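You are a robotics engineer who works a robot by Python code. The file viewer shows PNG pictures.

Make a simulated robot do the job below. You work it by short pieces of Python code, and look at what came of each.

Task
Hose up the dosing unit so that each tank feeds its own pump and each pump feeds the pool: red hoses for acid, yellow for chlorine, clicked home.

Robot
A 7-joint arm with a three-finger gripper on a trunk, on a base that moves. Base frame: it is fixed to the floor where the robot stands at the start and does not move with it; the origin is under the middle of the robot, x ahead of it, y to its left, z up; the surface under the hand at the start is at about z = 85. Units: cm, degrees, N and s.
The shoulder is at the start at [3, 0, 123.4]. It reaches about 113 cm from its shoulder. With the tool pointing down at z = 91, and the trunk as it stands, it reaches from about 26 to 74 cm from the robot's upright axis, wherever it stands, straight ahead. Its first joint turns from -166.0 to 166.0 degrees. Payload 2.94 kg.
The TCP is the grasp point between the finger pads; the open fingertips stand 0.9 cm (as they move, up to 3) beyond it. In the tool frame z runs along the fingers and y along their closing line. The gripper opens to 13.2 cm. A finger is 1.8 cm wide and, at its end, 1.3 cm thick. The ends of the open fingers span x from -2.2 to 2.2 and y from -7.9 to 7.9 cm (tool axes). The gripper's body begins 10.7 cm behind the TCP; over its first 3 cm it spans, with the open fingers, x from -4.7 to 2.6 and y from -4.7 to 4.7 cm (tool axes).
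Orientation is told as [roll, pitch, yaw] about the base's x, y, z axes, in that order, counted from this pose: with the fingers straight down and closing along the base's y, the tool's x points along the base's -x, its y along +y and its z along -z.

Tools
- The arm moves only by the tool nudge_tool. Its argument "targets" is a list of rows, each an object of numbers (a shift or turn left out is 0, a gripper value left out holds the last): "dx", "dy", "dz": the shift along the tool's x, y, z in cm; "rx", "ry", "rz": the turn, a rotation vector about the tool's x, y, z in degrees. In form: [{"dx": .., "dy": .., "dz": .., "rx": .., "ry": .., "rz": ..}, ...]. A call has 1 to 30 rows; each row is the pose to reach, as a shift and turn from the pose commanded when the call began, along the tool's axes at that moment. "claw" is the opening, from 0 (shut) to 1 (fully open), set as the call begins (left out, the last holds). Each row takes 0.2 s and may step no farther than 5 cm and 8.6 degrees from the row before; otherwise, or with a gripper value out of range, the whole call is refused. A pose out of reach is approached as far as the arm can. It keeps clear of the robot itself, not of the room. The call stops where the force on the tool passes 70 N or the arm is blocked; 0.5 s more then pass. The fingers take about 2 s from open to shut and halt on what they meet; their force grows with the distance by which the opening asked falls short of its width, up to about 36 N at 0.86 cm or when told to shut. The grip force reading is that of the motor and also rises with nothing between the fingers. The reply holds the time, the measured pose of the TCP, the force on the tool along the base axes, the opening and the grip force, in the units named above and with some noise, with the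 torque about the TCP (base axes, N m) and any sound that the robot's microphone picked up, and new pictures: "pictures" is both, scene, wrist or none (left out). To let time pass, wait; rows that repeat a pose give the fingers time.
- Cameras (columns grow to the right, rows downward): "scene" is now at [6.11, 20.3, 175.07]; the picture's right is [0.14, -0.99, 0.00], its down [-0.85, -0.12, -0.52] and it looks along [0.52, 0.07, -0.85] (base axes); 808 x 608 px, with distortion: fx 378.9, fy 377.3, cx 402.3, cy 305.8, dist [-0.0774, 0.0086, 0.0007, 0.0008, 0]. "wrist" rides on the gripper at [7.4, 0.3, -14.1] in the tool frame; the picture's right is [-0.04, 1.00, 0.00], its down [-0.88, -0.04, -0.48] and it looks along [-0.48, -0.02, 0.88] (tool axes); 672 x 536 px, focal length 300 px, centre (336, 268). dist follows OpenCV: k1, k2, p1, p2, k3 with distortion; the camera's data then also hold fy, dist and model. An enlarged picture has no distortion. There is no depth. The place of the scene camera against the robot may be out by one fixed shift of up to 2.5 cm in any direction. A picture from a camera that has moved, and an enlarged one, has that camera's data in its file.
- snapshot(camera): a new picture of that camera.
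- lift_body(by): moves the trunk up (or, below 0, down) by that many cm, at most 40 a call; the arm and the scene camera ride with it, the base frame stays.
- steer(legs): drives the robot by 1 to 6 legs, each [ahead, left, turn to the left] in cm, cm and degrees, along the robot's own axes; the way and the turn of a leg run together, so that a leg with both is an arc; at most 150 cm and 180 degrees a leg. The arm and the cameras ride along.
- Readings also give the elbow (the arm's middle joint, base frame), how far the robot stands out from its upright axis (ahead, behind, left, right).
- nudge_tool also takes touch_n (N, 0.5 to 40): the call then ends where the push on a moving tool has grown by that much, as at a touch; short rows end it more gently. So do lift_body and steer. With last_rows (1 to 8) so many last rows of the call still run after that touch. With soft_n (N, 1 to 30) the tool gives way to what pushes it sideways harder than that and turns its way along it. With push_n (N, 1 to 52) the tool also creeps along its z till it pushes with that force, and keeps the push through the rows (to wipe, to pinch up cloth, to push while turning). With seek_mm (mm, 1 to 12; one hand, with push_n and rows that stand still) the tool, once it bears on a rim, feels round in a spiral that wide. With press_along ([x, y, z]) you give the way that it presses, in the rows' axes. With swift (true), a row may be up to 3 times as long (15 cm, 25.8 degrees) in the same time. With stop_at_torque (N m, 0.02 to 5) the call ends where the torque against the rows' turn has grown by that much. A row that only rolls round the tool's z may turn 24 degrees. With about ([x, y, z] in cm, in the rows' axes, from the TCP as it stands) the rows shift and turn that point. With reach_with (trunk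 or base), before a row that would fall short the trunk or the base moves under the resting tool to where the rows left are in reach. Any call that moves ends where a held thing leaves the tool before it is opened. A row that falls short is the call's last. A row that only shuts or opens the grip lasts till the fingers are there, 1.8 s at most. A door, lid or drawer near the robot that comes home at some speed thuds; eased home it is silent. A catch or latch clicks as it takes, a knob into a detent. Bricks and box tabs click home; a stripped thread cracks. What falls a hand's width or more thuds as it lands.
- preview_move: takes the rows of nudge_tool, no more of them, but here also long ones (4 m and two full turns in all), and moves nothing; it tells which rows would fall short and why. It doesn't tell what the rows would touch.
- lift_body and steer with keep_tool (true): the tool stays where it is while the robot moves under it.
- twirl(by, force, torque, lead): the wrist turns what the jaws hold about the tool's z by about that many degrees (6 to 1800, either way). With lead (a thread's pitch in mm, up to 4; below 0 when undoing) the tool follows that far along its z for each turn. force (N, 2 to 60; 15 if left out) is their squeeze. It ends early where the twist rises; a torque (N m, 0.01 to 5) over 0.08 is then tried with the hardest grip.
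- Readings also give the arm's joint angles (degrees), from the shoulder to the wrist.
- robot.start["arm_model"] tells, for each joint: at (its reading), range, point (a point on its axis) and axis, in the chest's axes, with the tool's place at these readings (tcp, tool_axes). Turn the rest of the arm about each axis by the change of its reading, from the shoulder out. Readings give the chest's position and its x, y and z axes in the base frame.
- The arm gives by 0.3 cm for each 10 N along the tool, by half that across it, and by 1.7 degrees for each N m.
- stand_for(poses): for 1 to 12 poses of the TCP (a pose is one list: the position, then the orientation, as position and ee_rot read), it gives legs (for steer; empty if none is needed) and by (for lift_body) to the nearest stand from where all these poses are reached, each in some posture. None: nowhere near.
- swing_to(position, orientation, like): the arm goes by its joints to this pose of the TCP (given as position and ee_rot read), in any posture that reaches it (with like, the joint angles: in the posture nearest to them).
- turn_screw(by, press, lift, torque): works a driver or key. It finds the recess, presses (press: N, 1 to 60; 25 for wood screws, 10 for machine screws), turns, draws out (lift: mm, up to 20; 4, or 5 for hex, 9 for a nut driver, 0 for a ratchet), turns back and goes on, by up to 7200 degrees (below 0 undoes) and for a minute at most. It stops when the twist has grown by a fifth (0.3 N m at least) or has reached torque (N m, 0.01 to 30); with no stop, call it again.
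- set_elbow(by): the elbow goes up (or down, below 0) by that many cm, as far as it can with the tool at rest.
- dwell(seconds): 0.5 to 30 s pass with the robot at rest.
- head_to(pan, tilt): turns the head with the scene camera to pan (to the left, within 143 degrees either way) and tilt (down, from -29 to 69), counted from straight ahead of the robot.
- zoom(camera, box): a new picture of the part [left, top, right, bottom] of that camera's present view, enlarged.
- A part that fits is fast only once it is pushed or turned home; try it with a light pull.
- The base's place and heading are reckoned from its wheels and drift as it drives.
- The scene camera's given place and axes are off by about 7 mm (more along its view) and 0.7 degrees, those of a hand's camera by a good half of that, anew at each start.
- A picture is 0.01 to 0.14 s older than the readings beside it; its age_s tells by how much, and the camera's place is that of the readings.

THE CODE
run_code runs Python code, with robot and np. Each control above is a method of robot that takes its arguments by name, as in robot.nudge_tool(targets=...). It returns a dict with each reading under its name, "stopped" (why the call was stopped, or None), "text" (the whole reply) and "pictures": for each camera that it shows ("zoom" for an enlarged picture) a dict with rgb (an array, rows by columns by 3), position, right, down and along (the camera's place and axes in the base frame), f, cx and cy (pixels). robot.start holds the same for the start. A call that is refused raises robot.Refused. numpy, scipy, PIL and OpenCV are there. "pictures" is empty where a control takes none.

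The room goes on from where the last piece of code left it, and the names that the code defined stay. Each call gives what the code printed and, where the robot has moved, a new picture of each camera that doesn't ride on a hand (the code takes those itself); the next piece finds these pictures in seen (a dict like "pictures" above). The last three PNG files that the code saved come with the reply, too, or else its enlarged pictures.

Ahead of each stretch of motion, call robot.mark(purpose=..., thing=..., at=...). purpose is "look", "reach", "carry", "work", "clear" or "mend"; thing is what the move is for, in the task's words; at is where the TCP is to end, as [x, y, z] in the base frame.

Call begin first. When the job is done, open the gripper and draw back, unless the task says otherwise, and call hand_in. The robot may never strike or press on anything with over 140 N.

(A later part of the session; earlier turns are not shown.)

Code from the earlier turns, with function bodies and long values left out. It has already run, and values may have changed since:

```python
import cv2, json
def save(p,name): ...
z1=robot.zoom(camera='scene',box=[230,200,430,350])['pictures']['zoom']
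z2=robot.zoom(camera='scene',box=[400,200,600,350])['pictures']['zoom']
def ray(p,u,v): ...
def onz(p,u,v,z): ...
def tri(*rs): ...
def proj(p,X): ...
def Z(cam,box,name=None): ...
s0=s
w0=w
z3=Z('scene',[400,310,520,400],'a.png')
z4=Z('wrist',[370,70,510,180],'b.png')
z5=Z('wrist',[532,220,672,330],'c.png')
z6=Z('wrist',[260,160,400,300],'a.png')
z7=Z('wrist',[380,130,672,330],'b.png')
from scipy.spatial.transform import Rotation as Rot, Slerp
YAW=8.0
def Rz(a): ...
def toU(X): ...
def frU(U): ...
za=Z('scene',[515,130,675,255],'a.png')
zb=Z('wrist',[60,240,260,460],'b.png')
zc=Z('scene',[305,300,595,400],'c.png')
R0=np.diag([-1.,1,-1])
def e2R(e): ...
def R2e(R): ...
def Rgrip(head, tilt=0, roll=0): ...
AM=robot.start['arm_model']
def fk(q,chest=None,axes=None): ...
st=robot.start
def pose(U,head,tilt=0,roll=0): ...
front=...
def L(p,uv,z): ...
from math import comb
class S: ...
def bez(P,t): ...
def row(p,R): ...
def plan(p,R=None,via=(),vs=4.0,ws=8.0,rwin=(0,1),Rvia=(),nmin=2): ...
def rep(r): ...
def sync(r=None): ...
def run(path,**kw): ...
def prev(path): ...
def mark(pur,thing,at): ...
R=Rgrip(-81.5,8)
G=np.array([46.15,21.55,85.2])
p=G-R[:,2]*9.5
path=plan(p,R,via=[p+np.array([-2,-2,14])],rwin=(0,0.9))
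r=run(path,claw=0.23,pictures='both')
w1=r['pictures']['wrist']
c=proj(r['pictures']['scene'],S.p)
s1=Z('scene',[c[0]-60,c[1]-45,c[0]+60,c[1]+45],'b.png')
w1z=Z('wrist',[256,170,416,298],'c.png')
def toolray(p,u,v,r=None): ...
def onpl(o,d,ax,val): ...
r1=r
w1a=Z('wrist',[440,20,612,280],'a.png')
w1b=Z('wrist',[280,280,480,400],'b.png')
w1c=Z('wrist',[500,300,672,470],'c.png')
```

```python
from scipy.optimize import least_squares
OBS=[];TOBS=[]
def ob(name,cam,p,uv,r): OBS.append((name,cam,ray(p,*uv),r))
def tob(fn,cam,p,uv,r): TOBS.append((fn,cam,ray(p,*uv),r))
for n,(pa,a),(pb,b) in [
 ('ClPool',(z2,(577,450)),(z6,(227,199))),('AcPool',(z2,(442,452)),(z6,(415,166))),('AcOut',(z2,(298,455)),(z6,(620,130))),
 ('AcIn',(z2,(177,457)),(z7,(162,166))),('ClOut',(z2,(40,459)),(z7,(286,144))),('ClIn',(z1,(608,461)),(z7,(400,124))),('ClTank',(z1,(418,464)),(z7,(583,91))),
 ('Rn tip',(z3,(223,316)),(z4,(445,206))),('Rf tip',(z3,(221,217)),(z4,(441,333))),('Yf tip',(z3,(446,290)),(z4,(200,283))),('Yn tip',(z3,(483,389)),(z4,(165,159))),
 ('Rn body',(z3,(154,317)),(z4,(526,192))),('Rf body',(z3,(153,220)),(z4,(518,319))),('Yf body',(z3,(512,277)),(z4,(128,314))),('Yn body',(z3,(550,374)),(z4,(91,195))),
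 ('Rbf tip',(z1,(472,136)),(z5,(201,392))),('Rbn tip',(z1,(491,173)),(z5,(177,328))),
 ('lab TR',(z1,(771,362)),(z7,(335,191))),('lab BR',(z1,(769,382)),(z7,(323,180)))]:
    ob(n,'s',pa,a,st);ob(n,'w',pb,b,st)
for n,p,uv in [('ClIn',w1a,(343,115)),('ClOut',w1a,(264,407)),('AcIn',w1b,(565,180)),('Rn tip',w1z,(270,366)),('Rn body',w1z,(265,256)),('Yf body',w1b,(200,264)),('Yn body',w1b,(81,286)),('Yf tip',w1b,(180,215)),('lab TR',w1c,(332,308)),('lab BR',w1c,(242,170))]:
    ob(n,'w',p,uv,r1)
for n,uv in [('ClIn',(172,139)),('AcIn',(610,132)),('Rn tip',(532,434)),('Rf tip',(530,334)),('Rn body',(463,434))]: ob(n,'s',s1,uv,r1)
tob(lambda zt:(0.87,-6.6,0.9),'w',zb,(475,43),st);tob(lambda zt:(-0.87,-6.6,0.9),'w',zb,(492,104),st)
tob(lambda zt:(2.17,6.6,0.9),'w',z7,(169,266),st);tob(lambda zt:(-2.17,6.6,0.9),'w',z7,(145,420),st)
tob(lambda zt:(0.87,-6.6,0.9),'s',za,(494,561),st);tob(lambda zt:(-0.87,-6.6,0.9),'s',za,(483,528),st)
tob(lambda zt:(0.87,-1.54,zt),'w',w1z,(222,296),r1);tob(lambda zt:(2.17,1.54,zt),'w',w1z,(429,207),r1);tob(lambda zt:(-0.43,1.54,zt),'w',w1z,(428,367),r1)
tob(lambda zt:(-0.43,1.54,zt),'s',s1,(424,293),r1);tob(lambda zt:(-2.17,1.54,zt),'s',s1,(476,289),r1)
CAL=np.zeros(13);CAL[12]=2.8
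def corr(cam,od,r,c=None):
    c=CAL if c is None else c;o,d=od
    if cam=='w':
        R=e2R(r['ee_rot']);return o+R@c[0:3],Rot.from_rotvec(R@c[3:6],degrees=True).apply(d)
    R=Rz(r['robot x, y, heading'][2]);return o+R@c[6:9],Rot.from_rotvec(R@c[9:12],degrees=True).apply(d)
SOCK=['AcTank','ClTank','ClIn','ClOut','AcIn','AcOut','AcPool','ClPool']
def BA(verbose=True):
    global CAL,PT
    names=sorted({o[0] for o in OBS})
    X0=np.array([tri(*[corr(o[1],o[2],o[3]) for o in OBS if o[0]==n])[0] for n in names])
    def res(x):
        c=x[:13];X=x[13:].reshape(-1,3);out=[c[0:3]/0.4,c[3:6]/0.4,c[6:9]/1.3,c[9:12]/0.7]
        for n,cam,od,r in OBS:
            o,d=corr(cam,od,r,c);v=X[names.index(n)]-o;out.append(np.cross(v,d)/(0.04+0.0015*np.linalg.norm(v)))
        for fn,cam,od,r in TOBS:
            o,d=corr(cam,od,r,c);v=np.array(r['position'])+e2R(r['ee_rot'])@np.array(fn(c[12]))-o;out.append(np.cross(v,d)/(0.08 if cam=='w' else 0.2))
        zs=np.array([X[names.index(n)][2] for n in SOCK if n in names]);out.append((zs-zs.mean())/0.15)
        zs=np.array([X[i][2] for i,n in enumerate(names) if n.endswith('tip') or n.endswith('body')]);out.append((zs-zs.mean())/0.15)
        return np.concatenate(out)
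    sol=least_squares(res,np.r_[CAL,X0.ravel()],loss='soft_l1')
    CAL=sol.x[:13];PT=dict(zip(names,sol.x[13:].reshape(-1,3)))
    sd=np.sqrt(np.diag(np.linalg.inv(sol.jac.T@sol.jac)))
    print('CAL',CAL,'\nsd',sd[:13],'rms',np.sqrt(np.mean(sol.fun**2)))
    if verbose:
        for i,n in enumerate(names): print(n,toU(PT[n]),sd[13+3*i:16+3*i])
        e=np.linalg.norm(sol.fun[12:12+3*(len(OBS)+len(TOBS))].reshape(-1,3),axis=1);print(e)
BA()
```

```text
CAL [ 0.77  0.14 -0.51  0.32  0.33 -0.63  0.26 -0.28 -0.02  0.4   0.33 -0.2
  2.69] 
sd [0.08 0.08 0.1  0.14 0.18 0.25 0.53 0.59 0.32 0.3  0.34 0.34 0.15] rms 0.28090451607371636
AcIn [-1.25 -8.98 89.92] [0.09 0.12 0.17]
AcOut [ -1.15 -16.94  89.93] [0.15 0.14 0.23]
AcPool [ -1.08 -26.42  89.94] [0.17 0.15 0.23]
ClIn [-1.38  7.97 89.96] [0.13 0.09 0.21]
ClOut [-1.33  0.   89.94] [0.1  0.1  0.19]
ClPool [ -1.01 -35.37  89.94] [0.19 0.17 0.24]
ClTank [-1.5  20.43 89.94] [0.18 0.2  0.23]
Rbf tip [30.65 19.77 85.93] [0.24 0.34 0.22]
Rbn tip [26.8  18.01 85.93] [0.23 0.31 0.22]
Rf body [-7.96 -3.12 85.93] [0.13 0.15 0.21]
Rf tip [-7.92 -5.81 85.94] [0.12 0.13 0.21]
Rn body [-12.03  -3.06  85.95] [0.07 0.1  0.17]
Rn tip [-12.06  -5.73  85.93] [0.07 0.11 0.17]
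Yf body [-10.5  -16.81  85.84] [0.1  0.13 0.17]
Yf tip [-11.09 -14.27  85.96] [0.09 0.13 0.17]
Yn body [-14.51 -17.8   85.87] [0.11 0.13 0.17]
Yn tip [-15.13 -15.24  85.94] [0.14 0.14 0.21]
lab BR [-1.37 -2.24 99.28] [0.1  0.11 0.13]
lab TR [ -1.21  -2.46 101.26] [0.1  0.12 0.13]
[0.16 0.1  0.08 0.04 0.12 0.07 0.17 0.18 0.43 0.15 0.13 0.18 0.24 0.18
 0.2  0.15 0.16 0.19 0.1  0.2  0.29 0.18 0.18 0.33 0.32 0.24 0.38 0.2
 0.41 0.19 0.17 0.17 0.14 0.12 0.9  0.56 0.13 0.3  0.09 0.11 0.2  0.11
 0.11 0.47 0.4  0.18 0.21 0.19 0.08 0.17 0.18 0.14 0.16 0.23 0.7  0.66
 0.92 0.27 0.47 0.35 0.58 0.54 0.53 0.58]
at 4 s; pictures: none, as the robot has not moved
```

```python
G=frU([-12.03,-2.14,85.9]);R=Rgrip(-82.4,8)
p=G-R[:,2]*2.38
path=plan(p,R,via=[p-R[:,2]*5],vs=1.6)
r=run(path,pictures='wrist');r2=r
w2=Z('wrist',[256,170,416,298],'a.png')
def cray(p,u,v,r=None,cam='w'): return corr(cam,ray(p,u,v),r or S.last)
def ctool(p,u,v,r=None,cam='w'):
    r=r or S.last;o,d=cray(p,u,v,r,cam);R=e2R(r['ee_rot']);return R.T@(o-np.array(r['position'])),R.T@d
def cproj(p,X,r=None,cam='w'):
    r=r or S.last
    if cam=='w': R=e2R(r['ee_rot']);t=R@CAL[0:3];Q=Rot.from_rotvec(R@CAL[3:6],degrees=True)
    else: R=Rz(r['robot x, y, heading'][2]);t=R@CAL[6:9];Q=Rot.from_rotvec(R@CAL[9:12],degrees=True)
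    return proj(p,p['position']+Q.inv().apply(np.array(X,float)-p['position']-t))
print([cproj(w2,PT[n]) for n in ['Rn tip','Rn body']])
```

```text
t 5.8 stop None U [-12.12  -1.75  88.46] rot [0.2, -8.2, -82.3] F [-0.81  0.72  0.3 ] w 3.08 ff 0.0 q [-31.9, 19.5, 40.0, 99.0, -17.8, 25.6, 130.5]
{"joints allow a turn about the tool's z of": [40.0, -300.0]}
  err [-0.09  0.06  0.2 ] [-0.17 -0.22  0.13]
[array([335.09, 528.11]), array([330.47, 399.38])]
at 6 s; pictures: scene, a.png
```

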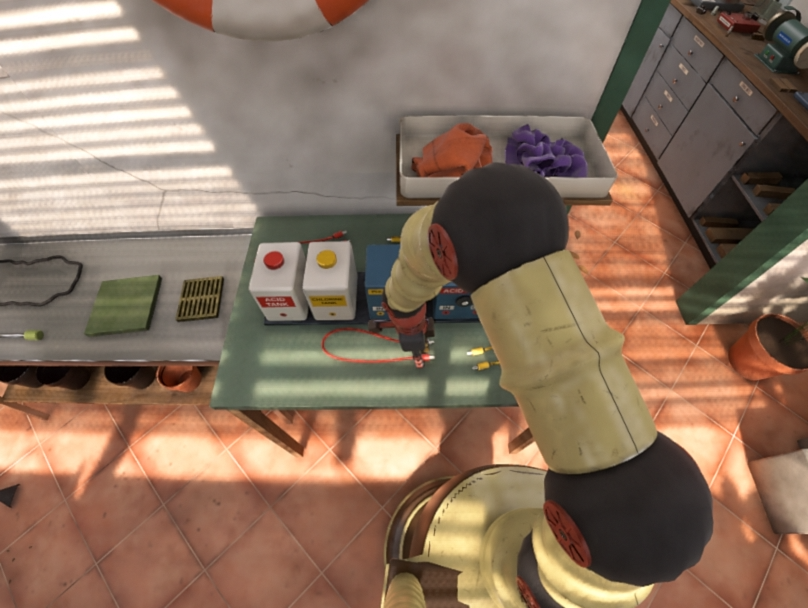

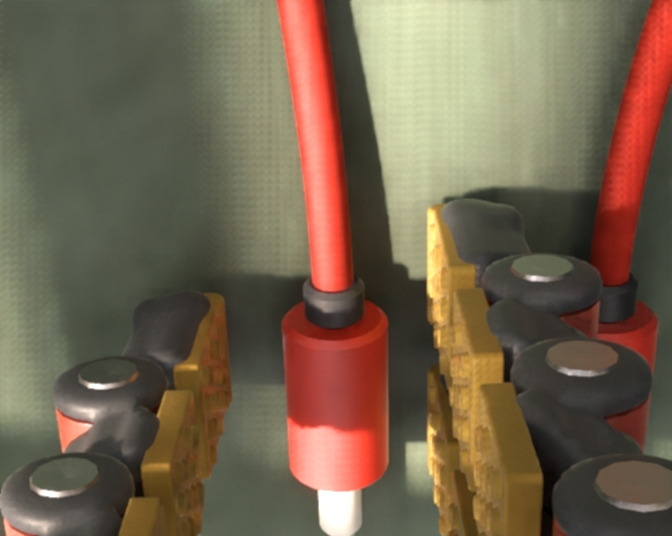

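```python
ob('Rn body','w',w2,(337,396),r2)
p=S.p+Rz(YAW)@np.array([0.1,0,-0.2])
r=run([(p,S.R)]*5,claw=0.0,pictures='wrist');r3=r
BOX=[276,200,396,320]
w3=Z('wrist',BOX,'a.png')
c=proj(s0,S.p);s3=Z('scene',[c[0]-40,c[1]-30,c[0]+40,c[1]+30],'b.png')
print({k:v for k,v in w3.items() if k!='rgb'})
```

```text
t 6.8 stop None U [-11.97  -1.73  88.2 ] rot [0.1, -8.0, -82.4] F [ 0.03 -0.51 -0.6 ] w 1.54 ff 35.3 q [-31.6, 19.9, 40.0, 98.7, -17.4, 25.3, 130.0]
{'mean force': [-0.02, -0.12, 0.16], "joints allow a turn about the tool's z of": [40.0, -300.0]}
  err [-0.04  0.08  0.14] [ 0.01 -0.1   0.01]
{'position': array([ 43.84,  31.07, 101.16]), 'right': array([1.  , 0.09, 0.01]), 'down': array([ 0.07, -0.8 ,  0.59]), 'along': array([ 0.06, -0.59, -0.81]), 'f': 1341.1, 'cx': 336.0, 'cy': 303.7, 'age_s': 0.092}
at 7 s; pictures: scene, a.png, b.png
```

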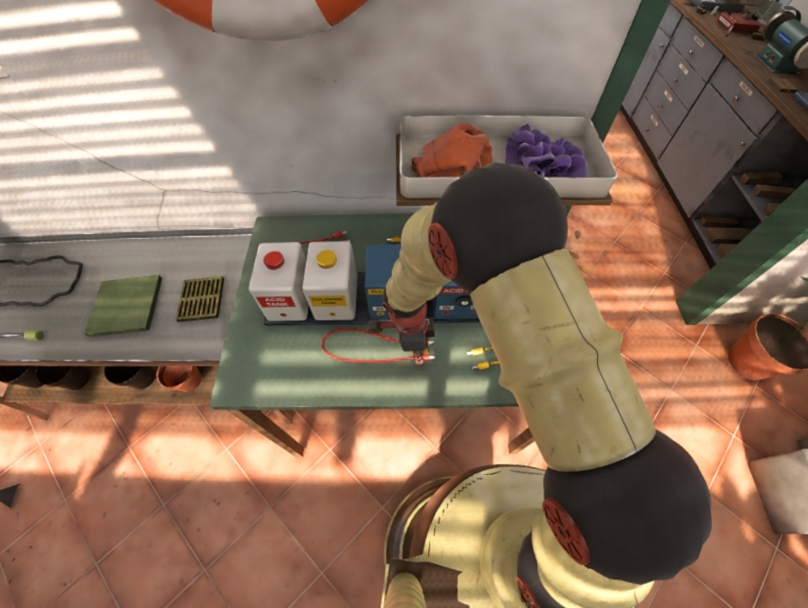

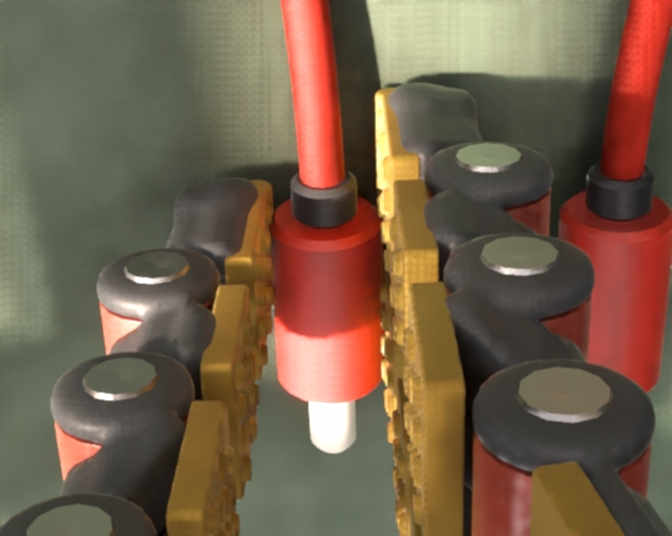

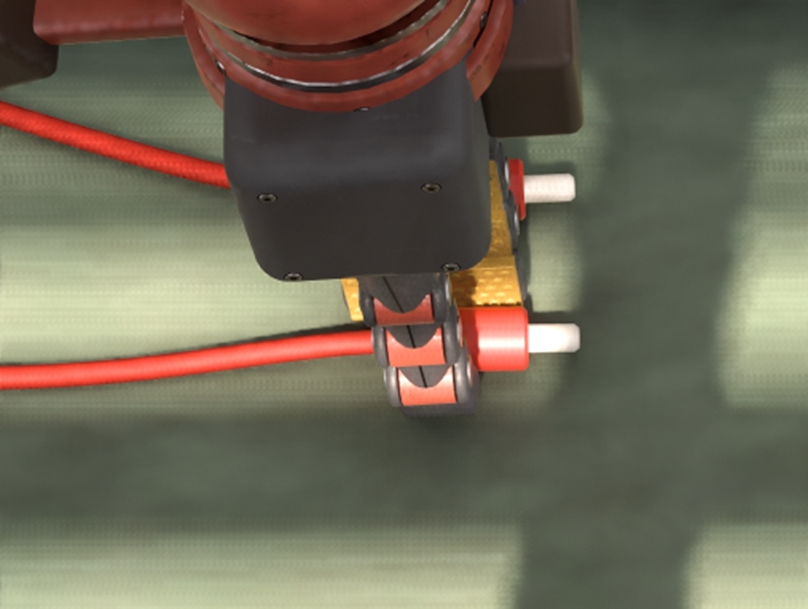

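```python
def totool(X,r=None):
    r=r or S.last;return e2R(r['ee_rot']).T@(np.array(X)-np.array(r['position']))
def frtool(x,r=None):
    r=r or S.last;return e2R(r['ee_rot'])@np.array(x)+np.array(r['position'])
def conz(p,u,v,z,r=None,cam='w'): return onpl(*cray(p,u,v,r,cam),2,z)
print(totool(frU([-12.06,-5.8,85.9])), totool(conz(w3,332,440,85.9)), totool(conz(w3,325,226,85.9)))
TIP=np.array([-3.62,0.03,1.87])
HU=8.5;NU=Rz(HU)[:,0]
R=Rgrip(HU,8)
p=PT['AcIn']-NU*1.0-R@TIP
mark('carry','red hose plug to acid pump IN',p+NU*2.3)
path=plan(p,R,via=[S.p+[0,0,5],p-NU*3+[0,0,0.5]],vs=2.0,ws=7.5,rwin=(0.1,0.9));print(len(path))
r=run(path,pictures='both');r4=r
save(r['pictures']['wrist'],'c.png')
BOX=[276,215,396,335]
w4=Z('wrist',BOX,'a.png')
c=proj(s0,PT['AcIn']-NU*2);s4=Z('scene',[c[0]-40,c[1]-30,c[0]+40,c[1]+30],'b.png')
print(cproj(w4,PT['AcIn']),cproj(w4,frtool(TIP)))
```

```text
[-3.71 -0.07  2.84] [-3.54 -0.1   2.82] [ 0.38 -0.07  2.27]
15
t 10.4 stop None U [-6.25 -9.2  91.45] rot [-0.1, -8.3, 8.3] F [-0.44 -0.24 -0.8 ] w 1.54 ff 36.2 q [-18.3, 22.3, 27.1, 110.0, -7.1, 12.4, 16.9]
{"joints allow a turn about the tool's z of": [150.0, -190.0]}
  err [-0.16 -0.14  0.18] [-0.05 -0.31 -0.21]
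[337.43 459.9 ] [324.1  415.09]
at 10 s; pictures: scene, c.png, a.png, b.png
```

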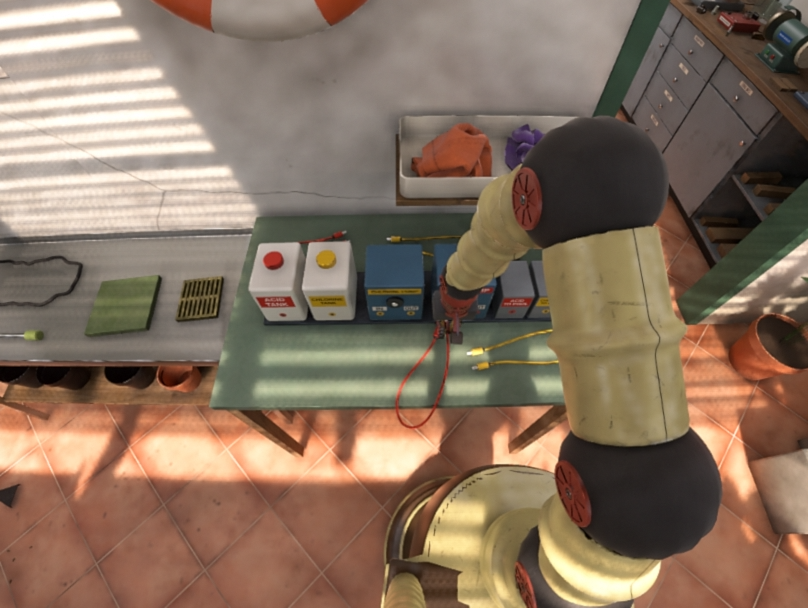

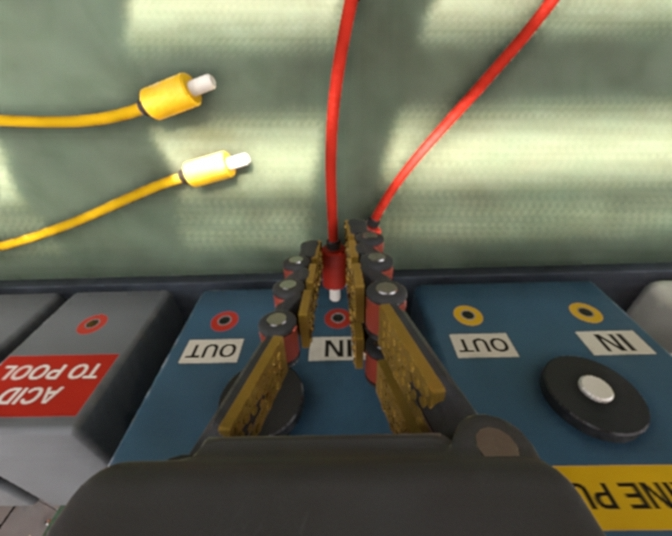

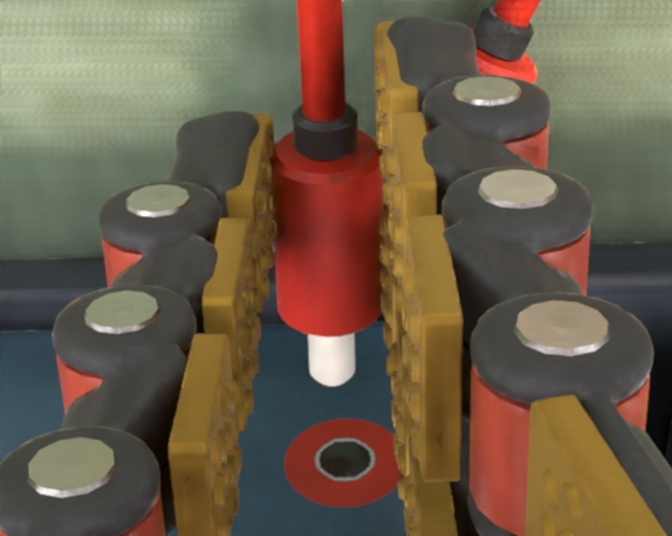

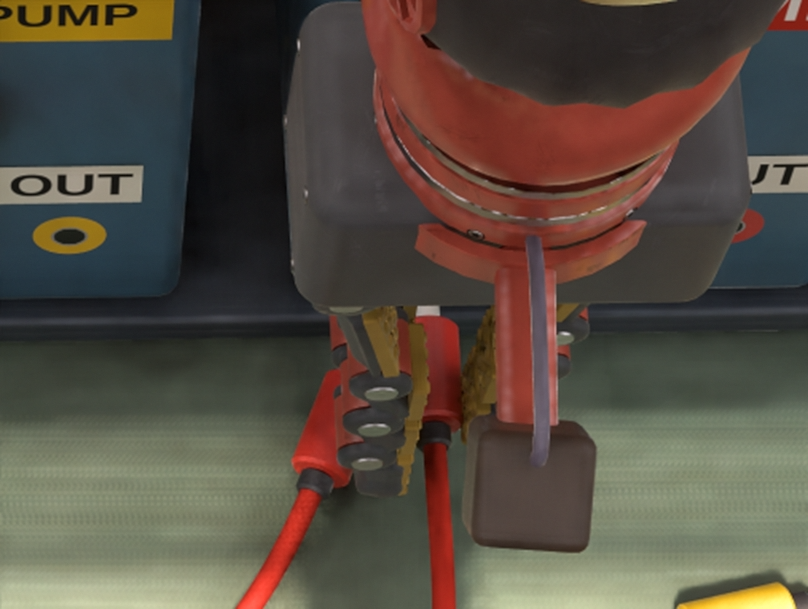

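```python
def ring(p,uv,rad=90,col=None):
    im=p['rgb'].astype(float);R_,G_,B_=im[...,0],im[...,1],im[...,2]
    m=((R_-B_)/(R_+B_+10)>0.22).astype(np.uint8)
    cs,h=cv2.findContours(m,cv2.RETR_CCOMP,cv2.CHAIN_APPROX_NONE);best=None
    for c,hh in zip(cs,h[0]):
        if hh[3]>=0 and len(c)>25:
            e=cv2.fitEllipse(c);d=np.linalg.norm(np.array(e[0])-uv)
            if d<rad and (best is None or d<best[0]): best=(d,e)
    return None if best is None else best[1]
def seesock(n,cam='w',add=True):
    C='wrist' if cam=='w' else 'scene'
    full=robot.snapshot(camera=C)['pictures'][C];c=cproj(full,PT[n],cam=cam);H,W=full['rgb'].shape[:2]
    if not(8<c[0]<W-8 and 8<c[1]<H-8): return None
    l=np.clip(c[0]-60,0,W-120);t=np.clip(c[1]-48,0,H-96)
    z=Z(C,[l,t,l+120,t+96]);uv=cproj(z,PT[n],cam=cam);e=ring(z,uv)
    if e is None: print(n,cam,'not found');return None
    print(n,cam,'pred',uv,'seen',np.array(e[0]),np.array(e[1]))
    if add: ob(n,cam,z,(e[0][0]+.5,e[0][1]+.5),S.last)
    return cray(z,e[0][0]+.5,e[0][1]+.5,cam=cam)
for n in ['ClIn','ClOut','AcIn','AcOut','AcPool']: seesock(n)
for n in ['ClTank','ClIn','ClOut','AcPool']: seesock(n,'s')
w4b=Z('wrist',[120,60,280,200],'a.png')
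BA()
```

```text
ClIn w pred [339.54 273.21] seen [339.68 268.9 ] [44.03 98.45]
ClOut w pred [337.49 269.33] seen [341.22 267.36] [50.24 83.64]
AcIn w pred [337.78 273.41] seen [346.77 272.53] [55.12 75.98]
AcOut w pred [339.48 272.83] seen [349.61 270.38] [50.24 81.51]
AcPool w pred [339.58 272.85] seen [354.  270.7] [42.05 94.98]
ClTank s pred [408.07 307.23] seen [408.36 306.23] [ 9.61 23.67]
ClIn s pred [405.94 308.34] seen [405.93 308.64] [10.32 22.06]
ClOut s pred [409.34 305.76] seen [409.42 305.68] [10.08 22.62]
AcPool s pred [400.51 307.28] seen [400.04 308.76] [11.51 24.22]
CAL [ 0.79  0.1  -0.53  0.25  0.32 -0.64  0.21 -0.43 -0.02  0.48  0.31 -0.12
  2.7 ] 
sd [0.06 0.06 0.09 0.08 0.15 0.23 0.48 0.56 0.3  0.28 0.3  0.3  0.15] rms 0.291365723303575
AcIn [-1.27 -8.92 89.95] [0.08 0.06 0.11]
AcOut [ -1.13 -16.87  89.89] [0.13 0.08 0.14]
AcPool [ -1.04 -26.37  89.87] [0.14 0.1  0.13]
ClIn [-1.39  8.   89.95] [0.09 0.07 0.12]
ClOut [-1.34  0.04 89.96] [0.07 0.06 0.11]
ClPool [ -1.   -35.34  89.92] [0.19 0.14 0.18]
ClTank [-1.5  20.49 89.94] [0.17 0.16 0.17]
Rbf tip [30.69 19.87 85.95] [0.24 0.28 0.19]
Rbn tip [26.82 18.11 85.95] [0.22 0.26 0.19]
Rf body [-7.96 -3.08 85.95] [0.13 0.14 0.18]
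Rf tip [-7.93 -5.77 85.96] [0.12 0.11 0.18]
Rn body [-12.    -3.02  85.95] [0.06 0.09 0.14]
Rn tip [-12.07  -5.7   85.96] [0.07 0.09 0.14]
Yf body [-10.5  -16.78  85.87] [0.1  0.11 0.15]
Yf tip [-11.09 -14.24  85.99] [0.09 0.11 0.14]
Yn body [-14.51 -17.77  85.9 ] [0.1  0.12 0.14]
Yn tip [-15.14 -15.21  85.96] [0.13 0.12 0.19]
lab BR [-1.39 -2.21 99.31] [0.09 0.09 0.12]
lab TR [ -1.23  -2.44 101.29] [0.09 0.1  0.11]
[0.3  0.18 0.25 0.29 0.12 0.26 0.13 0.46 0.5  0.17 0.23 0.44 0.18 0.2
 0.23 0.12 0.17 0.19 0.12 0.18 0.3  0.19 0.33 0.42 0.32 0.24 0.3  0.2
 0.36 0.16 0.19 0.18 0.11 0.11 0.95 0.5  0.12 0.38 0.29 0.28 0.37 0.16
 0.68 0.43 0.37 0.2  0.19 0.24 0.08 0.25 0.22 0.14 0.29 0.85 0.28 0.2
 0.49 0.23 0.37 0.19 0.08 0.05 0.32 0.35 0.59 0.63 0.84 0.26 0.49 0.57
 0.71 0.73 0.63 0.45]
at 10 s; pictures: a.png
```

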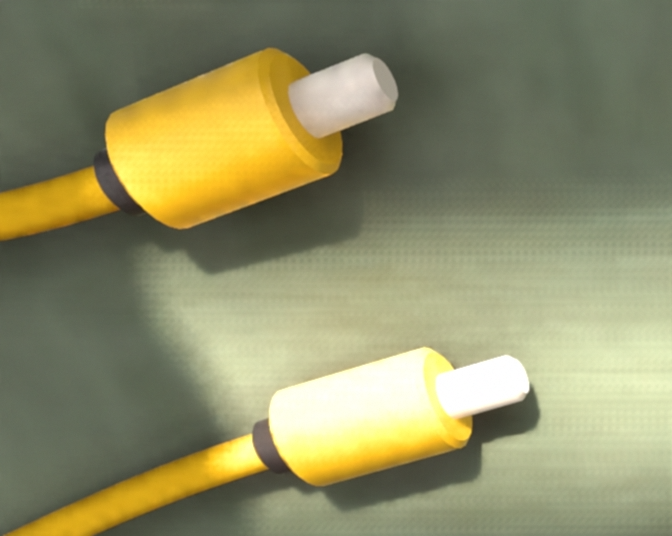

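```python
ob('Yn tip','w',w4b,(384,82),r4);ob('Yf tip','w',w4b,(523,375),r4);ob('Yf body','w',w4b,(370,416),r4);ob('Yn body','w',w4b,(224,138),r4)
BA(False)
TIP=np.array([-3.62,-0.09,2.83])
def bias(): return np.array(S.last['position'])-S.p
def rel(n,r=None): return Rz(HU).T@(frtool(TIP,r)-PT[n])
print(rel('AcIn'),onpl(*ctool(w4,332,375),2,2.83))
TIP[1]=onpl(*ctool(w4,332,375),2,2.83)[1]
d=Rz(HU)@(np.array([-0.35,0,0])-rel('AcIn'))
r=run(plan(S.p+d,S.R,via=[S.p+[0,0,d[2]]],vs=0.9));r5=r
print(rel('AcIn'))
w5=Z('wrist',BOX,'a.png');print(cproj(w5,PT['AcIn']),cproj(w5,frtool(TIP)))
```

```text
CAL [ 0.8   0.1  -0.55  0.23  0.32 -0.62  0.22 -0.43 -0.    0.5   0.32 -0.14
  2.7 ] 
sd [0.06 0.06 0.09 0.08 0.14 0.23 0.47 0.56 0.3  0.28 0.3  0.3  0.15] rms 0.2981374007967006
[-0.99 -0.35 -0.79] [-3.55  0.12  2.83]
t 11.4 stop None U [-5.62 -8.95 92.2 ] rot [-0.1, -8.3, 8.3] F [-0.07 -0.5   0.1 ] w 1.54 ff 35.5 q [-18.4, 22.1, 26.4, 109.5, -6.5, 13.7, 16.3]
{"joints allow a turn about the tool's z of": [150.0, -180.0]}
  err [-0.17 -0.05  0.14] [-0.05 -0.31 -0.21]
[-0.36  0.1  -0.04]
[339.81 410.8 ] [345.32 391.92]
at 11 s; pictures: scene, a.png
```

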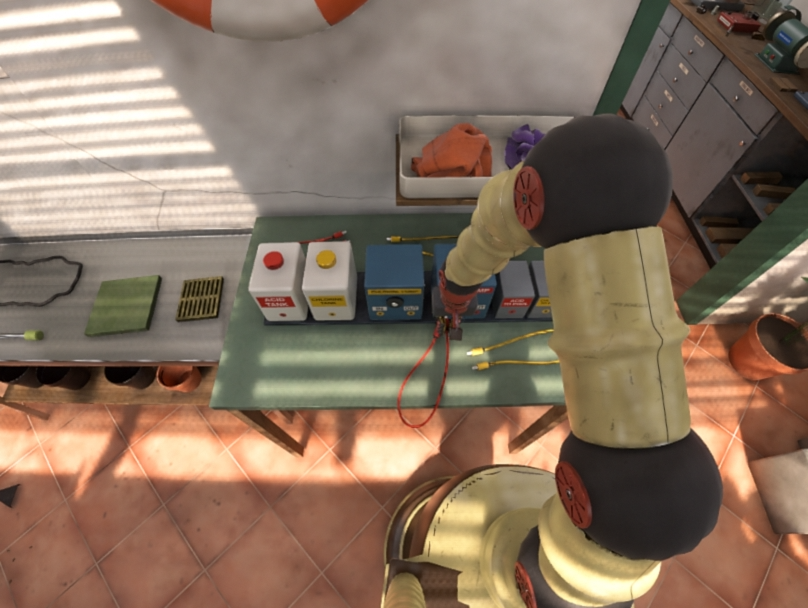

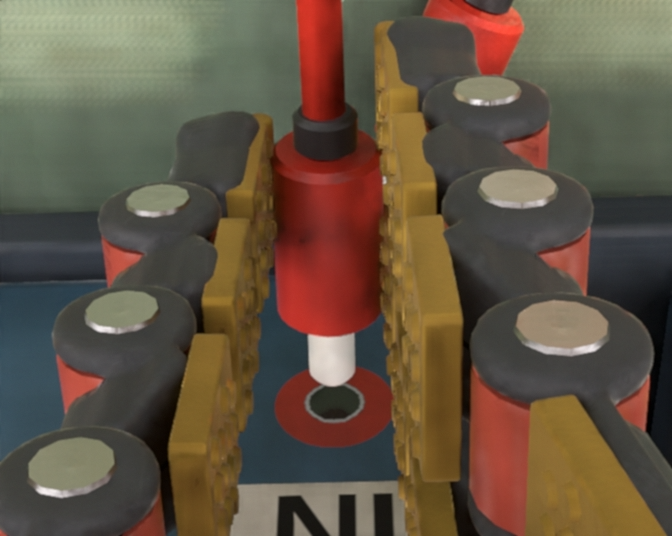

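```python
for i in range(4):
    q=robot.snapshot(camera='wrist');p=q['pictures']['wrist'];print(q.keys() if i==0 else '',p['position'],p['along']*100,totool(p['position']),e2R(S.last['ee_rot']).T@p['along']*100)
for p,rr in [(w0,st),(w1,r1),(w1z,r1),(w2,r2),(w3,r3),(w4,r4),(w4b,r4),(w5,r5)]:
    print(totool(p['position'],rr),e2R(rr['ee_rot']).T@p['along']*100,e2R(rr['ee_rot']).T@p['right']*100, fk(rr['joint angles'],rr['chest position'],rr['chest axes'])[0][-1]-rr['position'],rr['robot x, y, heading'],rr['chest position'])
print(r5['text'])
```

```text
dict_keys(['stopped', 'text', 'taken', 'pictures']) [ 42.79  14.61 104.87] [ 59.17   6.27 -80.37] [  7.45   0.36 -13.89] [-47.23  -2.18  88.11]
 [ 42.79  14.61 104.87] [ 59.17   6.27 -80.37] [  7.45   0.36 -13.89] [-47.23  -2.18  88.11]
 [ 42.79  14.61 104.87] [ 59.17   6.27 -80.37] [  7.45   0.36 -13.89] [-47.23  -2.18  88.11]
 [ 42.79  14.61 104.87] [ 59.17   6.27 -80.37] [  7.45   0.36 -13.89] [-47.23  -2.18  88.11]
[  7.44   0.4  -14.02] [-47.54  -2.03  87.95] [-4.3  99.91 -0.02] [-0.4   0.08  0.21] [-0.02, -0.17, 0.1] [0.46, 0.22, 123.28]
[  7.31   0.32 -14.07] [-47.54  -2.07  87.96] [-4.34 99.91 -0.  ] [-0.42 -0.15  0.38] [-0.02, -0.17, 0.1] [0.5, 0.36, 123.36]
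[  7.31   0.32 -14.07] [-47.54  -2.07  87.96] [-4.34 99.91 -0.  ] [-0.42 -0.15  0.38] [-0.02, -0.17, 0.1] [0.5, 0.36, 123.36]
[  7.31   0.42 -14.08] [-47.57  -2.05  87.95] [-4.36 99.9  -0.02] [-0.34 -0.09  0.37] [-0.02, -0.17, 0.1] [0.51, 0.36, 123.36]
[  7.38   0.26 -14.12] [-47.44  -1.9   88.02] [-4.12 99.91 -0.06] [-0.26 -0.15  0.37] [-0.02, -0.17, 0.1] [0.52, 0.36, 123.36]
[  7.31   0.52 -14.02] [-47.33  -1.97  88.07] [-4.14 99.92  0.02] [-0.37  0.13  0.32] [-0.02, -0.17, 0.1] [0.52, 0.36, 123.34]
[  7.31   0.52 -14.02] [-47.33  -1.97  88.07] [-4.14 99.92  0.02] [-0.37  0.13  0.32] [-0.02, -0.17, 0.1] [0.52, 0.36, 123.34]
[  7.45   0.36 -13.89] [-47.23  -2.18  88.11] [-4.29 99.91  0.18] [-0.31  0.11  0.37] [-0.02, -0.17, 0.1] [0.54, 0.37, 123.34]
time: 11.4
position: [52.12, 15.58, 92.2]
ee_rot: [-0.1, -8.3, 8.3]
contact_force: [0.0, -0.5, 0.1]
ft_torque: [-0.04, -0.01, 0.0]
gripper_width: 1.54
finger_force: 35.5
joint angles: [-18.4, 22.1, 26.4, 109.5, -6.5, 13.7, 16.3]
elbow: [29.64, 8.74, 155.68]
joints allow a turn about the tool's z of: [150.0, -180.0]
trunk travel left (down, up): [-29.8, 24.2]
robot x, y, heading: [-0.02, -0.17, 0.1]
stands out: [55.3, 27.0, 28.6, 27.0]
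chest position: [0.54, 0.37, 123.34]
chest axes: [[1.0, 0.0, -0.0045], [0.0, 1.0, -0.0023], [0.0045, 0.0023, 1.0]]
head pan, tilt: [7.8, 58.5]
at 11 s; pictures: none, as the robot has not moved
```

```python
MP=np.array([7.38,0.34,-14.06]);MA=np.array([-0.4746,-0.0203,0.88]);MA/=np.linalg.norm(MA)
MR=np.array([-0.0427,0.9991,0]);MR-=MA*(MR@MA);MR/=np.linalg.norm(MR);MM=np.c_[MR,np.cross(MA,MR),MA]
def fuse(r):
    p=robot.snapshot(camera='wrist')['pictures']['wrist']
    Rc=np.c_[p['right'],p['down'],p['along']]@MM.T
    R=Rot.from_matrix([Rc,e2R(r['ee_rot'])]).mean().as_matrix()
    r['position']=(np.array(r['position'])+p['position']-R@MP)/2;r['ee_rot']=R2e(R);return r
def fixcam(p,r=None):
    r=r or S.last;R=e2R(r['ee_rot']);p=dict(p);p['position']=np.array(r['position'])+R@MP
    p['right'],p['down'],p['along']=(R@MM).T;return p
def Z(cam,box,name=None):
    p=robot.zoom(camera=cam,box=[int(b) for b in box])['pictures']['zoom']
    if name: save(p,name)
    return fixcam(p) if cam=='wrist' else p
def snap(cam,name=None):
    p=robot.snapshot(camera=cam)['pictures'][cam]
    if name: save(p,name)
    return fixcam(p) if cam=='wrist' else p
def rep(r):
    S.last=fuse(r)
    print('t',r['time'],'stop',r['stopped'],'U',toU(r['position']),'rot',r['ee_rot'],'F',Rz(YAW).T@np.array(r['contact_force']),'T',r['ft_torque'],'w',r['gripper_width'],'ff',r['finger_force'],'q',r['joint angles'])
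    ex=[k for k in r if k not in st and k!='pictures' and not k.startswith('joints allow')]
    if ex: print({k:r[k] for k in ex})
mark('work','red hose plug into acid pump IN',S.p+NU*1.8)
p0=S.p+[0,0,0.06]
r=run([(p0+NU*k,S.R) for k in np.arange(1,9)*0.24],touch_n=20);r6=r
print(r['text']);print(rel('AcIn'))
w6=Z('wrist',BOX,'a.png')
```

```text
t 13.4 stop None U [-4.17 -8.88 92.28] rot [-0.23 -7.58  8.44] F [-12.28   1.02   3.6 ] T [0.04, 0.19, 0.06] w 1.54 ff 35.7 q [-17.9, 24.0, 25.4, 106.9, -4.8, 16.2, 14.1]
  err [-0.64  0.01  0.16] [-0.29  0.38 -0.09]
time: 13.4
position: [53.61, 15.87, 92.24]
ee_rot: [-0.2, -7.5, 8.4]
contact_force: [-12.3, -0.7, 3.6]
ft_torque: [0.04, 0.19, 0.06]
gripper_width: 1.54
finger_force: 35.7
joint angles: [-17.9, 24.0, 25.4, 106.9, -4.8, 16.2, 14.1]
elbow: [30.71, 9.09, 155.24]
joints allow a turn about the tool's z of: [160.0, -180.0]
trunk travel left (down, up): [-29.8, 24.2]
robot x, y, heading: [-0.03, -0.17, 0.1]
stands out: [56.9, 27.0, 28.6, 27.0]
chest position: [0.38, 0.28, 123.31]
chest axes: [[1.0, 0.0001, -0.0024], [-0.0002, 1.0, -0.0022], [0.0024, 0.0022, 1.0]]
head pan, tilt: [7.8, 58.5]
[ 1.06  0.16 -0.01]
at 13 s; pictures: scene, a.png
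```

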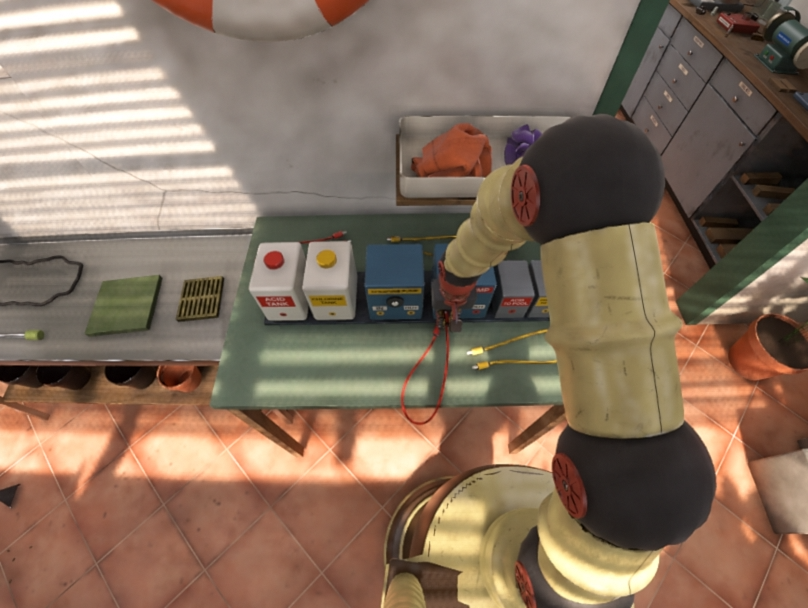

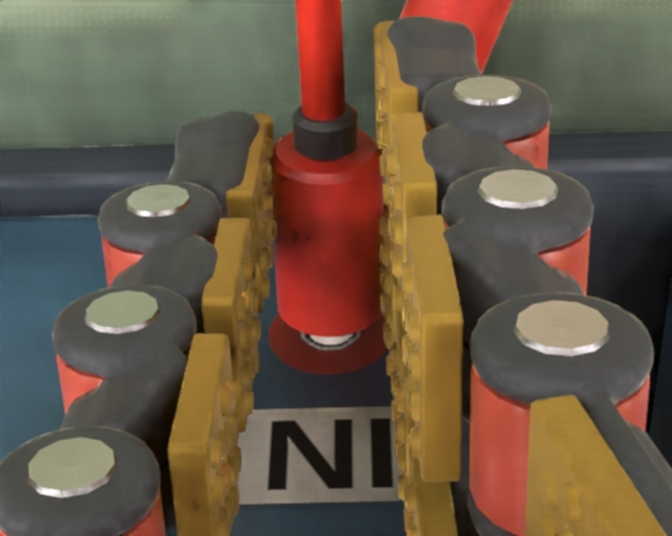

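```python
p0=S.p.copy()
r=run([(p0+NU*k,S.R) for k in np.arange(1,5)*0.2],touch_n=18);r7=r
print(r['text']);print(rel('AcIn'))
w7=Z('wrist',BOX,'a.png')
```

```text
t 14.4 stop None U [-3.71 -8.93 92.34] rot [-0.22 -6.92  8.59] F [-18.63   2.52   6.9 ] T [0.0, 0.33, 0.13] w 1.54 ff 35.8 q [-17.8, 24.8, 24.9, 105.8, -4.1, 17.6, 13.1]
{'heard': 'snap'}
  err [-0.98 -0.04  0.21] [-0.38  1.03  0.06]
time: 14.4
position: [54.04, 15.91, 92.29]
ee_rot: [-0.2, -6.9, 8.6]
contact_force: [-18.8, -0.1, 6.9]
ft_torque: [0.0, 0.33, 0.13]
gripper_width: 1.54
finger_force: 35.8
joint angles: [-17.8, 24.8, 24.9, 105.8, -4.1, 17.6, 13.1]
elbow: [30.65, 8.94, 154.74]
joints allow a turn about the tool's z of: [160.0, -180.0]
trunk travel left (down, up): [-29.8, 24.2]
robot x, y, heading: [-0.03, -0.17, 0.1]
stands out: [57.4, 27.0, 28.6, 27.0]
chest position: [0.27, 0.29, 123.31]
chest axes: [[1.0, 0.0002, -0.0012], [-0.0002, 1.0, -0.0021], [0.0012, 0.0021, 1.0]]
head pan, tilt: [7.8, 58.5]
heard: snap
[ 1.49  0.12 -0.  ]
at 14 s; pictures: scene, a.png
```

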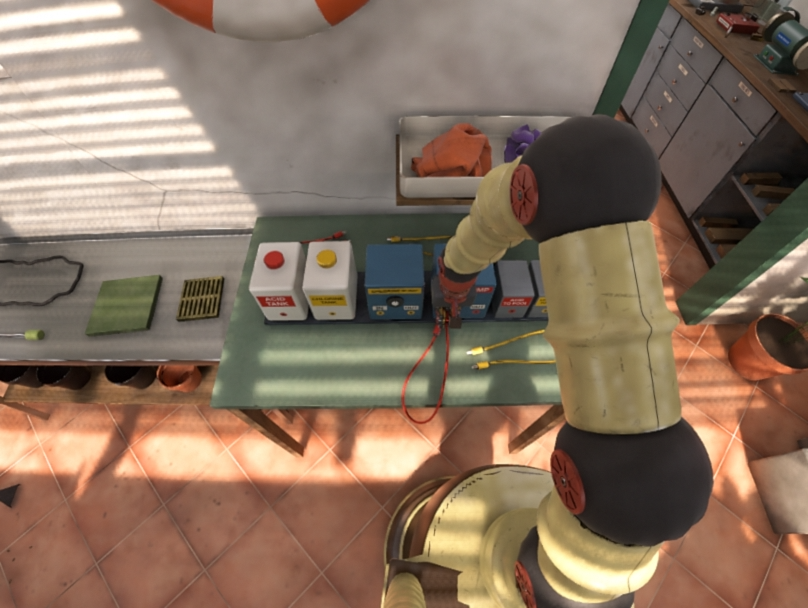

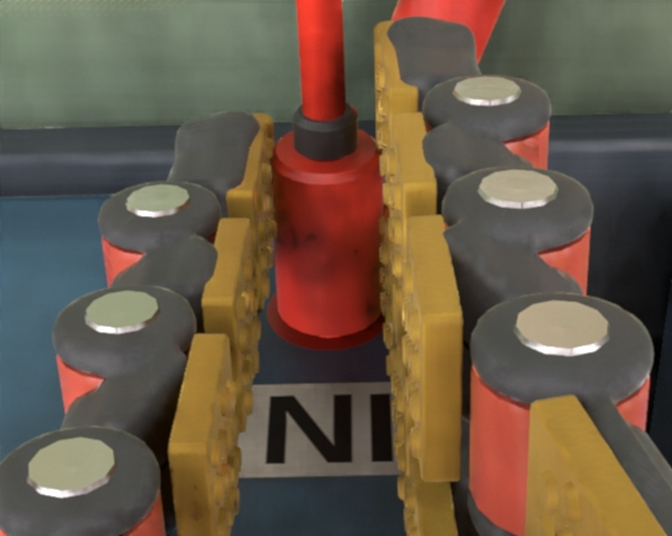

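```python
p0=S.p.copy()
r=run([(p0-NU*k,S.R) for k in (0.4,0.8,1.02,1.02,1.02)])
print(rel('AcIn'))
w8=Z('wrist',BOX,'a.png');w8f=Z('wrist',[276,150,436,300],'b.png')
s8=Z('scene',[385,300,485,430],'c.png');r8=r
```

```text
t 15.5 stop None U [-3.77 -8.91 92.25] rot [-0.2  -7.84  8.51] F [ 1.03  1.57 -1.2 ] T [0.05, 0.05, 0.08] w 1.54 ff 35.9 q [-17.9, 23.8, 25.5, 107.0, -5.1, 15.8, 14.2]
{'mean force': [-1.28, 1.81, -0.59]}
  err [-0.01 -0.01  0.13] [-0.22  0.13 -0.02]
[ 1.48  0.14 -0.02]
at 16 s; pictures: scene, a.png, b.png, c.png
```

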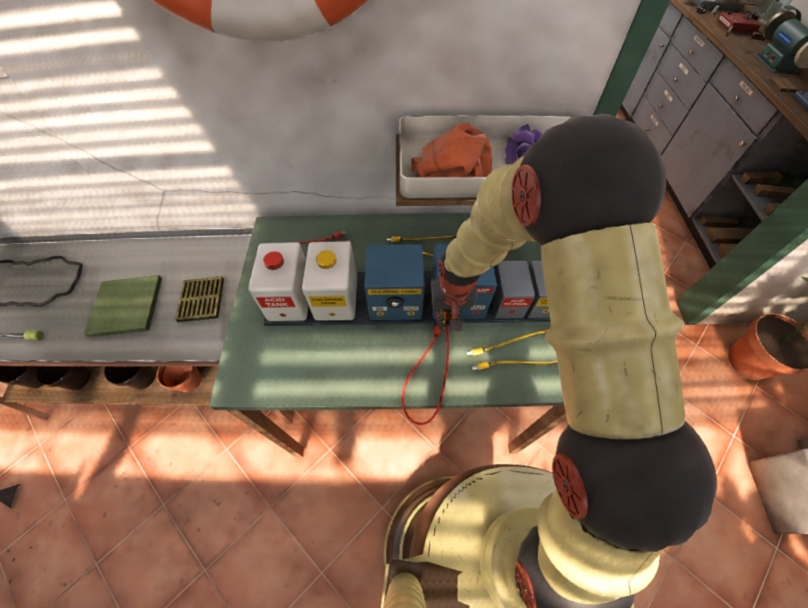

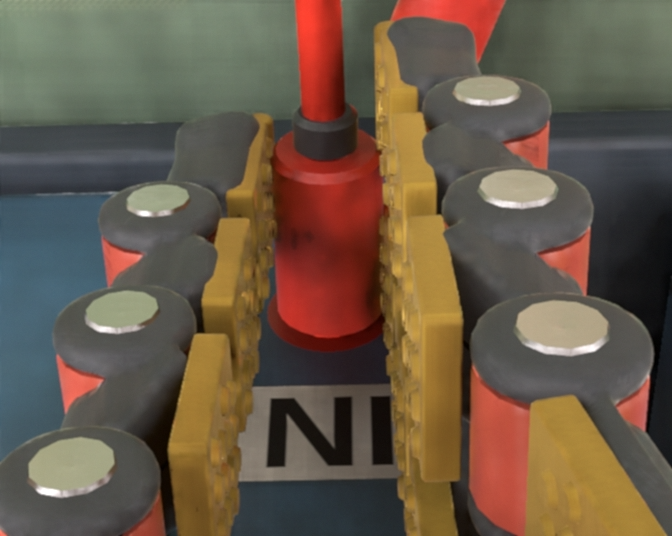

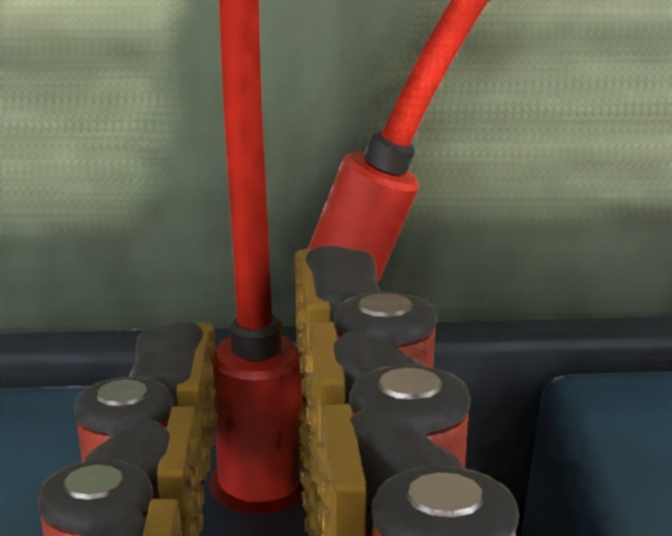

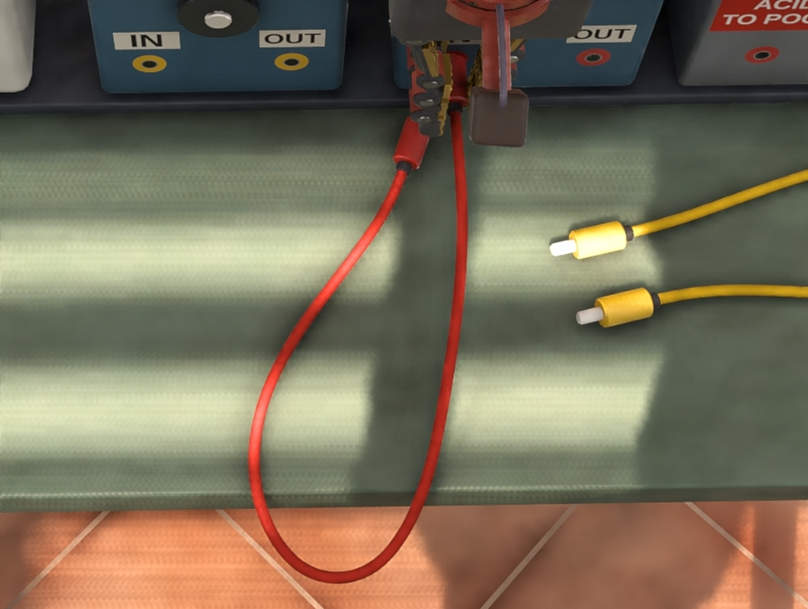

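```python
print('free rear',toU(conz(w8f,381,172,85.9,r8)),'before',toU(conz(w4,503,72,85.9,r4)),'front',toU(conz(w8f,345,262,85.9,r8)))
print([toU(conz(s8,*uv,85.7,r8,'s')) for uv in [(406,160),(394,195),(370,235),(330,288),(285,350),(257,430)]])
p0=S.p.copy()
r=run([(p0-NU*0.2,S.R)]*3)
print(rel('AcIn'))
w9=Z('wrist',BOX,'a.png')
```

```text
free rear [-5.54 -6.51 85.9 ] before [-5.79 -6.25 85.9 ] front [-3.61 -7.17 85.9 ]
[array([-5.36, -6.46, 85.7 ]), array([-7.55, -5.67, 85.7 ]), array([-9.99, -4.22, 85.7 ]), array([-13.12,  -1.9 ,  85.7 ]), array([-16.66,   0.61,  85.7 ]), array([-21.04,   2.15,  85.7 ])]
t 16.2 stop None U [-3.73 -8.86 92.29] rot [-0.23 -8.09  8.48] F [ 4.74  0.65 -3.4 ] T [0.0, 0.02, 0.03] w 1.54 ff 36.1 q [-18.0, 23.5, 25.6, 107.2, -5.5, 15.4, 14.7]
{'mean force': [4.15, 1.58, -1.41]}
  err [0.22 0.03 0.17] [-0.21 -0.12 -0.05]
[1.52 0.18 0.04]
at 16 s; pictures: scene, a.png
```

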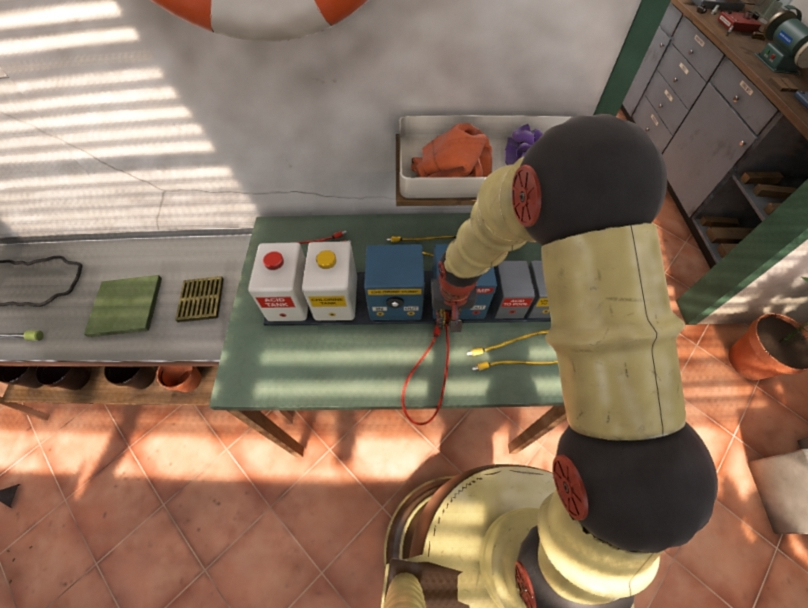

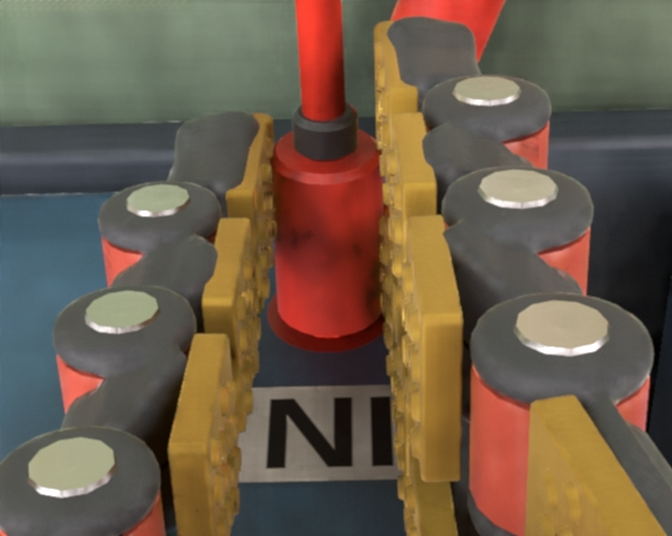

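```python
print('plate bottom',toU(conz(w8f,480,321,85.08,r8)),toU(conz(w8f,60,331,85.08,r8)))
r=run([(S.p+NU*0.15,S.R)]*3,claw=0.23)
G=frU([-9.6,-4.4,85.6]);R=Rgrip(YAW-28,8)
p=G+[0,0,9.3]
mark('reach','free end of the front red hose',G+[0,0,2.6])
r=run(plan(p,R,via=[S.p+[0,0,3.5]-NU*0.6],vs=1.8,ws=7,rwin=(0.35,1)));r10=r
w10=snap('wrist','a.png');w10z=Z('wrist',[256,190,416,340],'b.png')
s10=Z('scene',[390,295,480,375],'c.png')
```

```text
plate bottom [-1.67 -4.1  85.08] [ -1.61 -13.43  85.08]
t 17.3 stop None U [-3.76 -8.9  92.31] rot [-0.25 -8.    8.48] F [ 0.23 -0.54 -0.8 ] T [-0.01, 0.01, -0.03] w 3.04 ff 0.0 q [-18.0, 23.7, 25.6, 107.0, -5.5, 15.6, 14.7]
{'mean force': [0.81, 0.47, -0.47]}
  err [ 0.05 -0.    0.18] [-0.25 -0.04 -0.05]
t 19.2 stop None U [-9.61 -4.45 95.01] rot [  0.15  -8.09 -20.08] F [-0.24 -0.27 -0.6 ] T [0.0, -0.05, 0.01] w 3.04 ff 0.2 q [-26.8, 15.8, 29.8, 110.7, -18.1, 18.8, 63.7]
  err [-0.01 -0.05  0.11] [ 0.11 -0.14 -0.06]
at 19 s; pictures: scene, a.png, b.png, c.png
```

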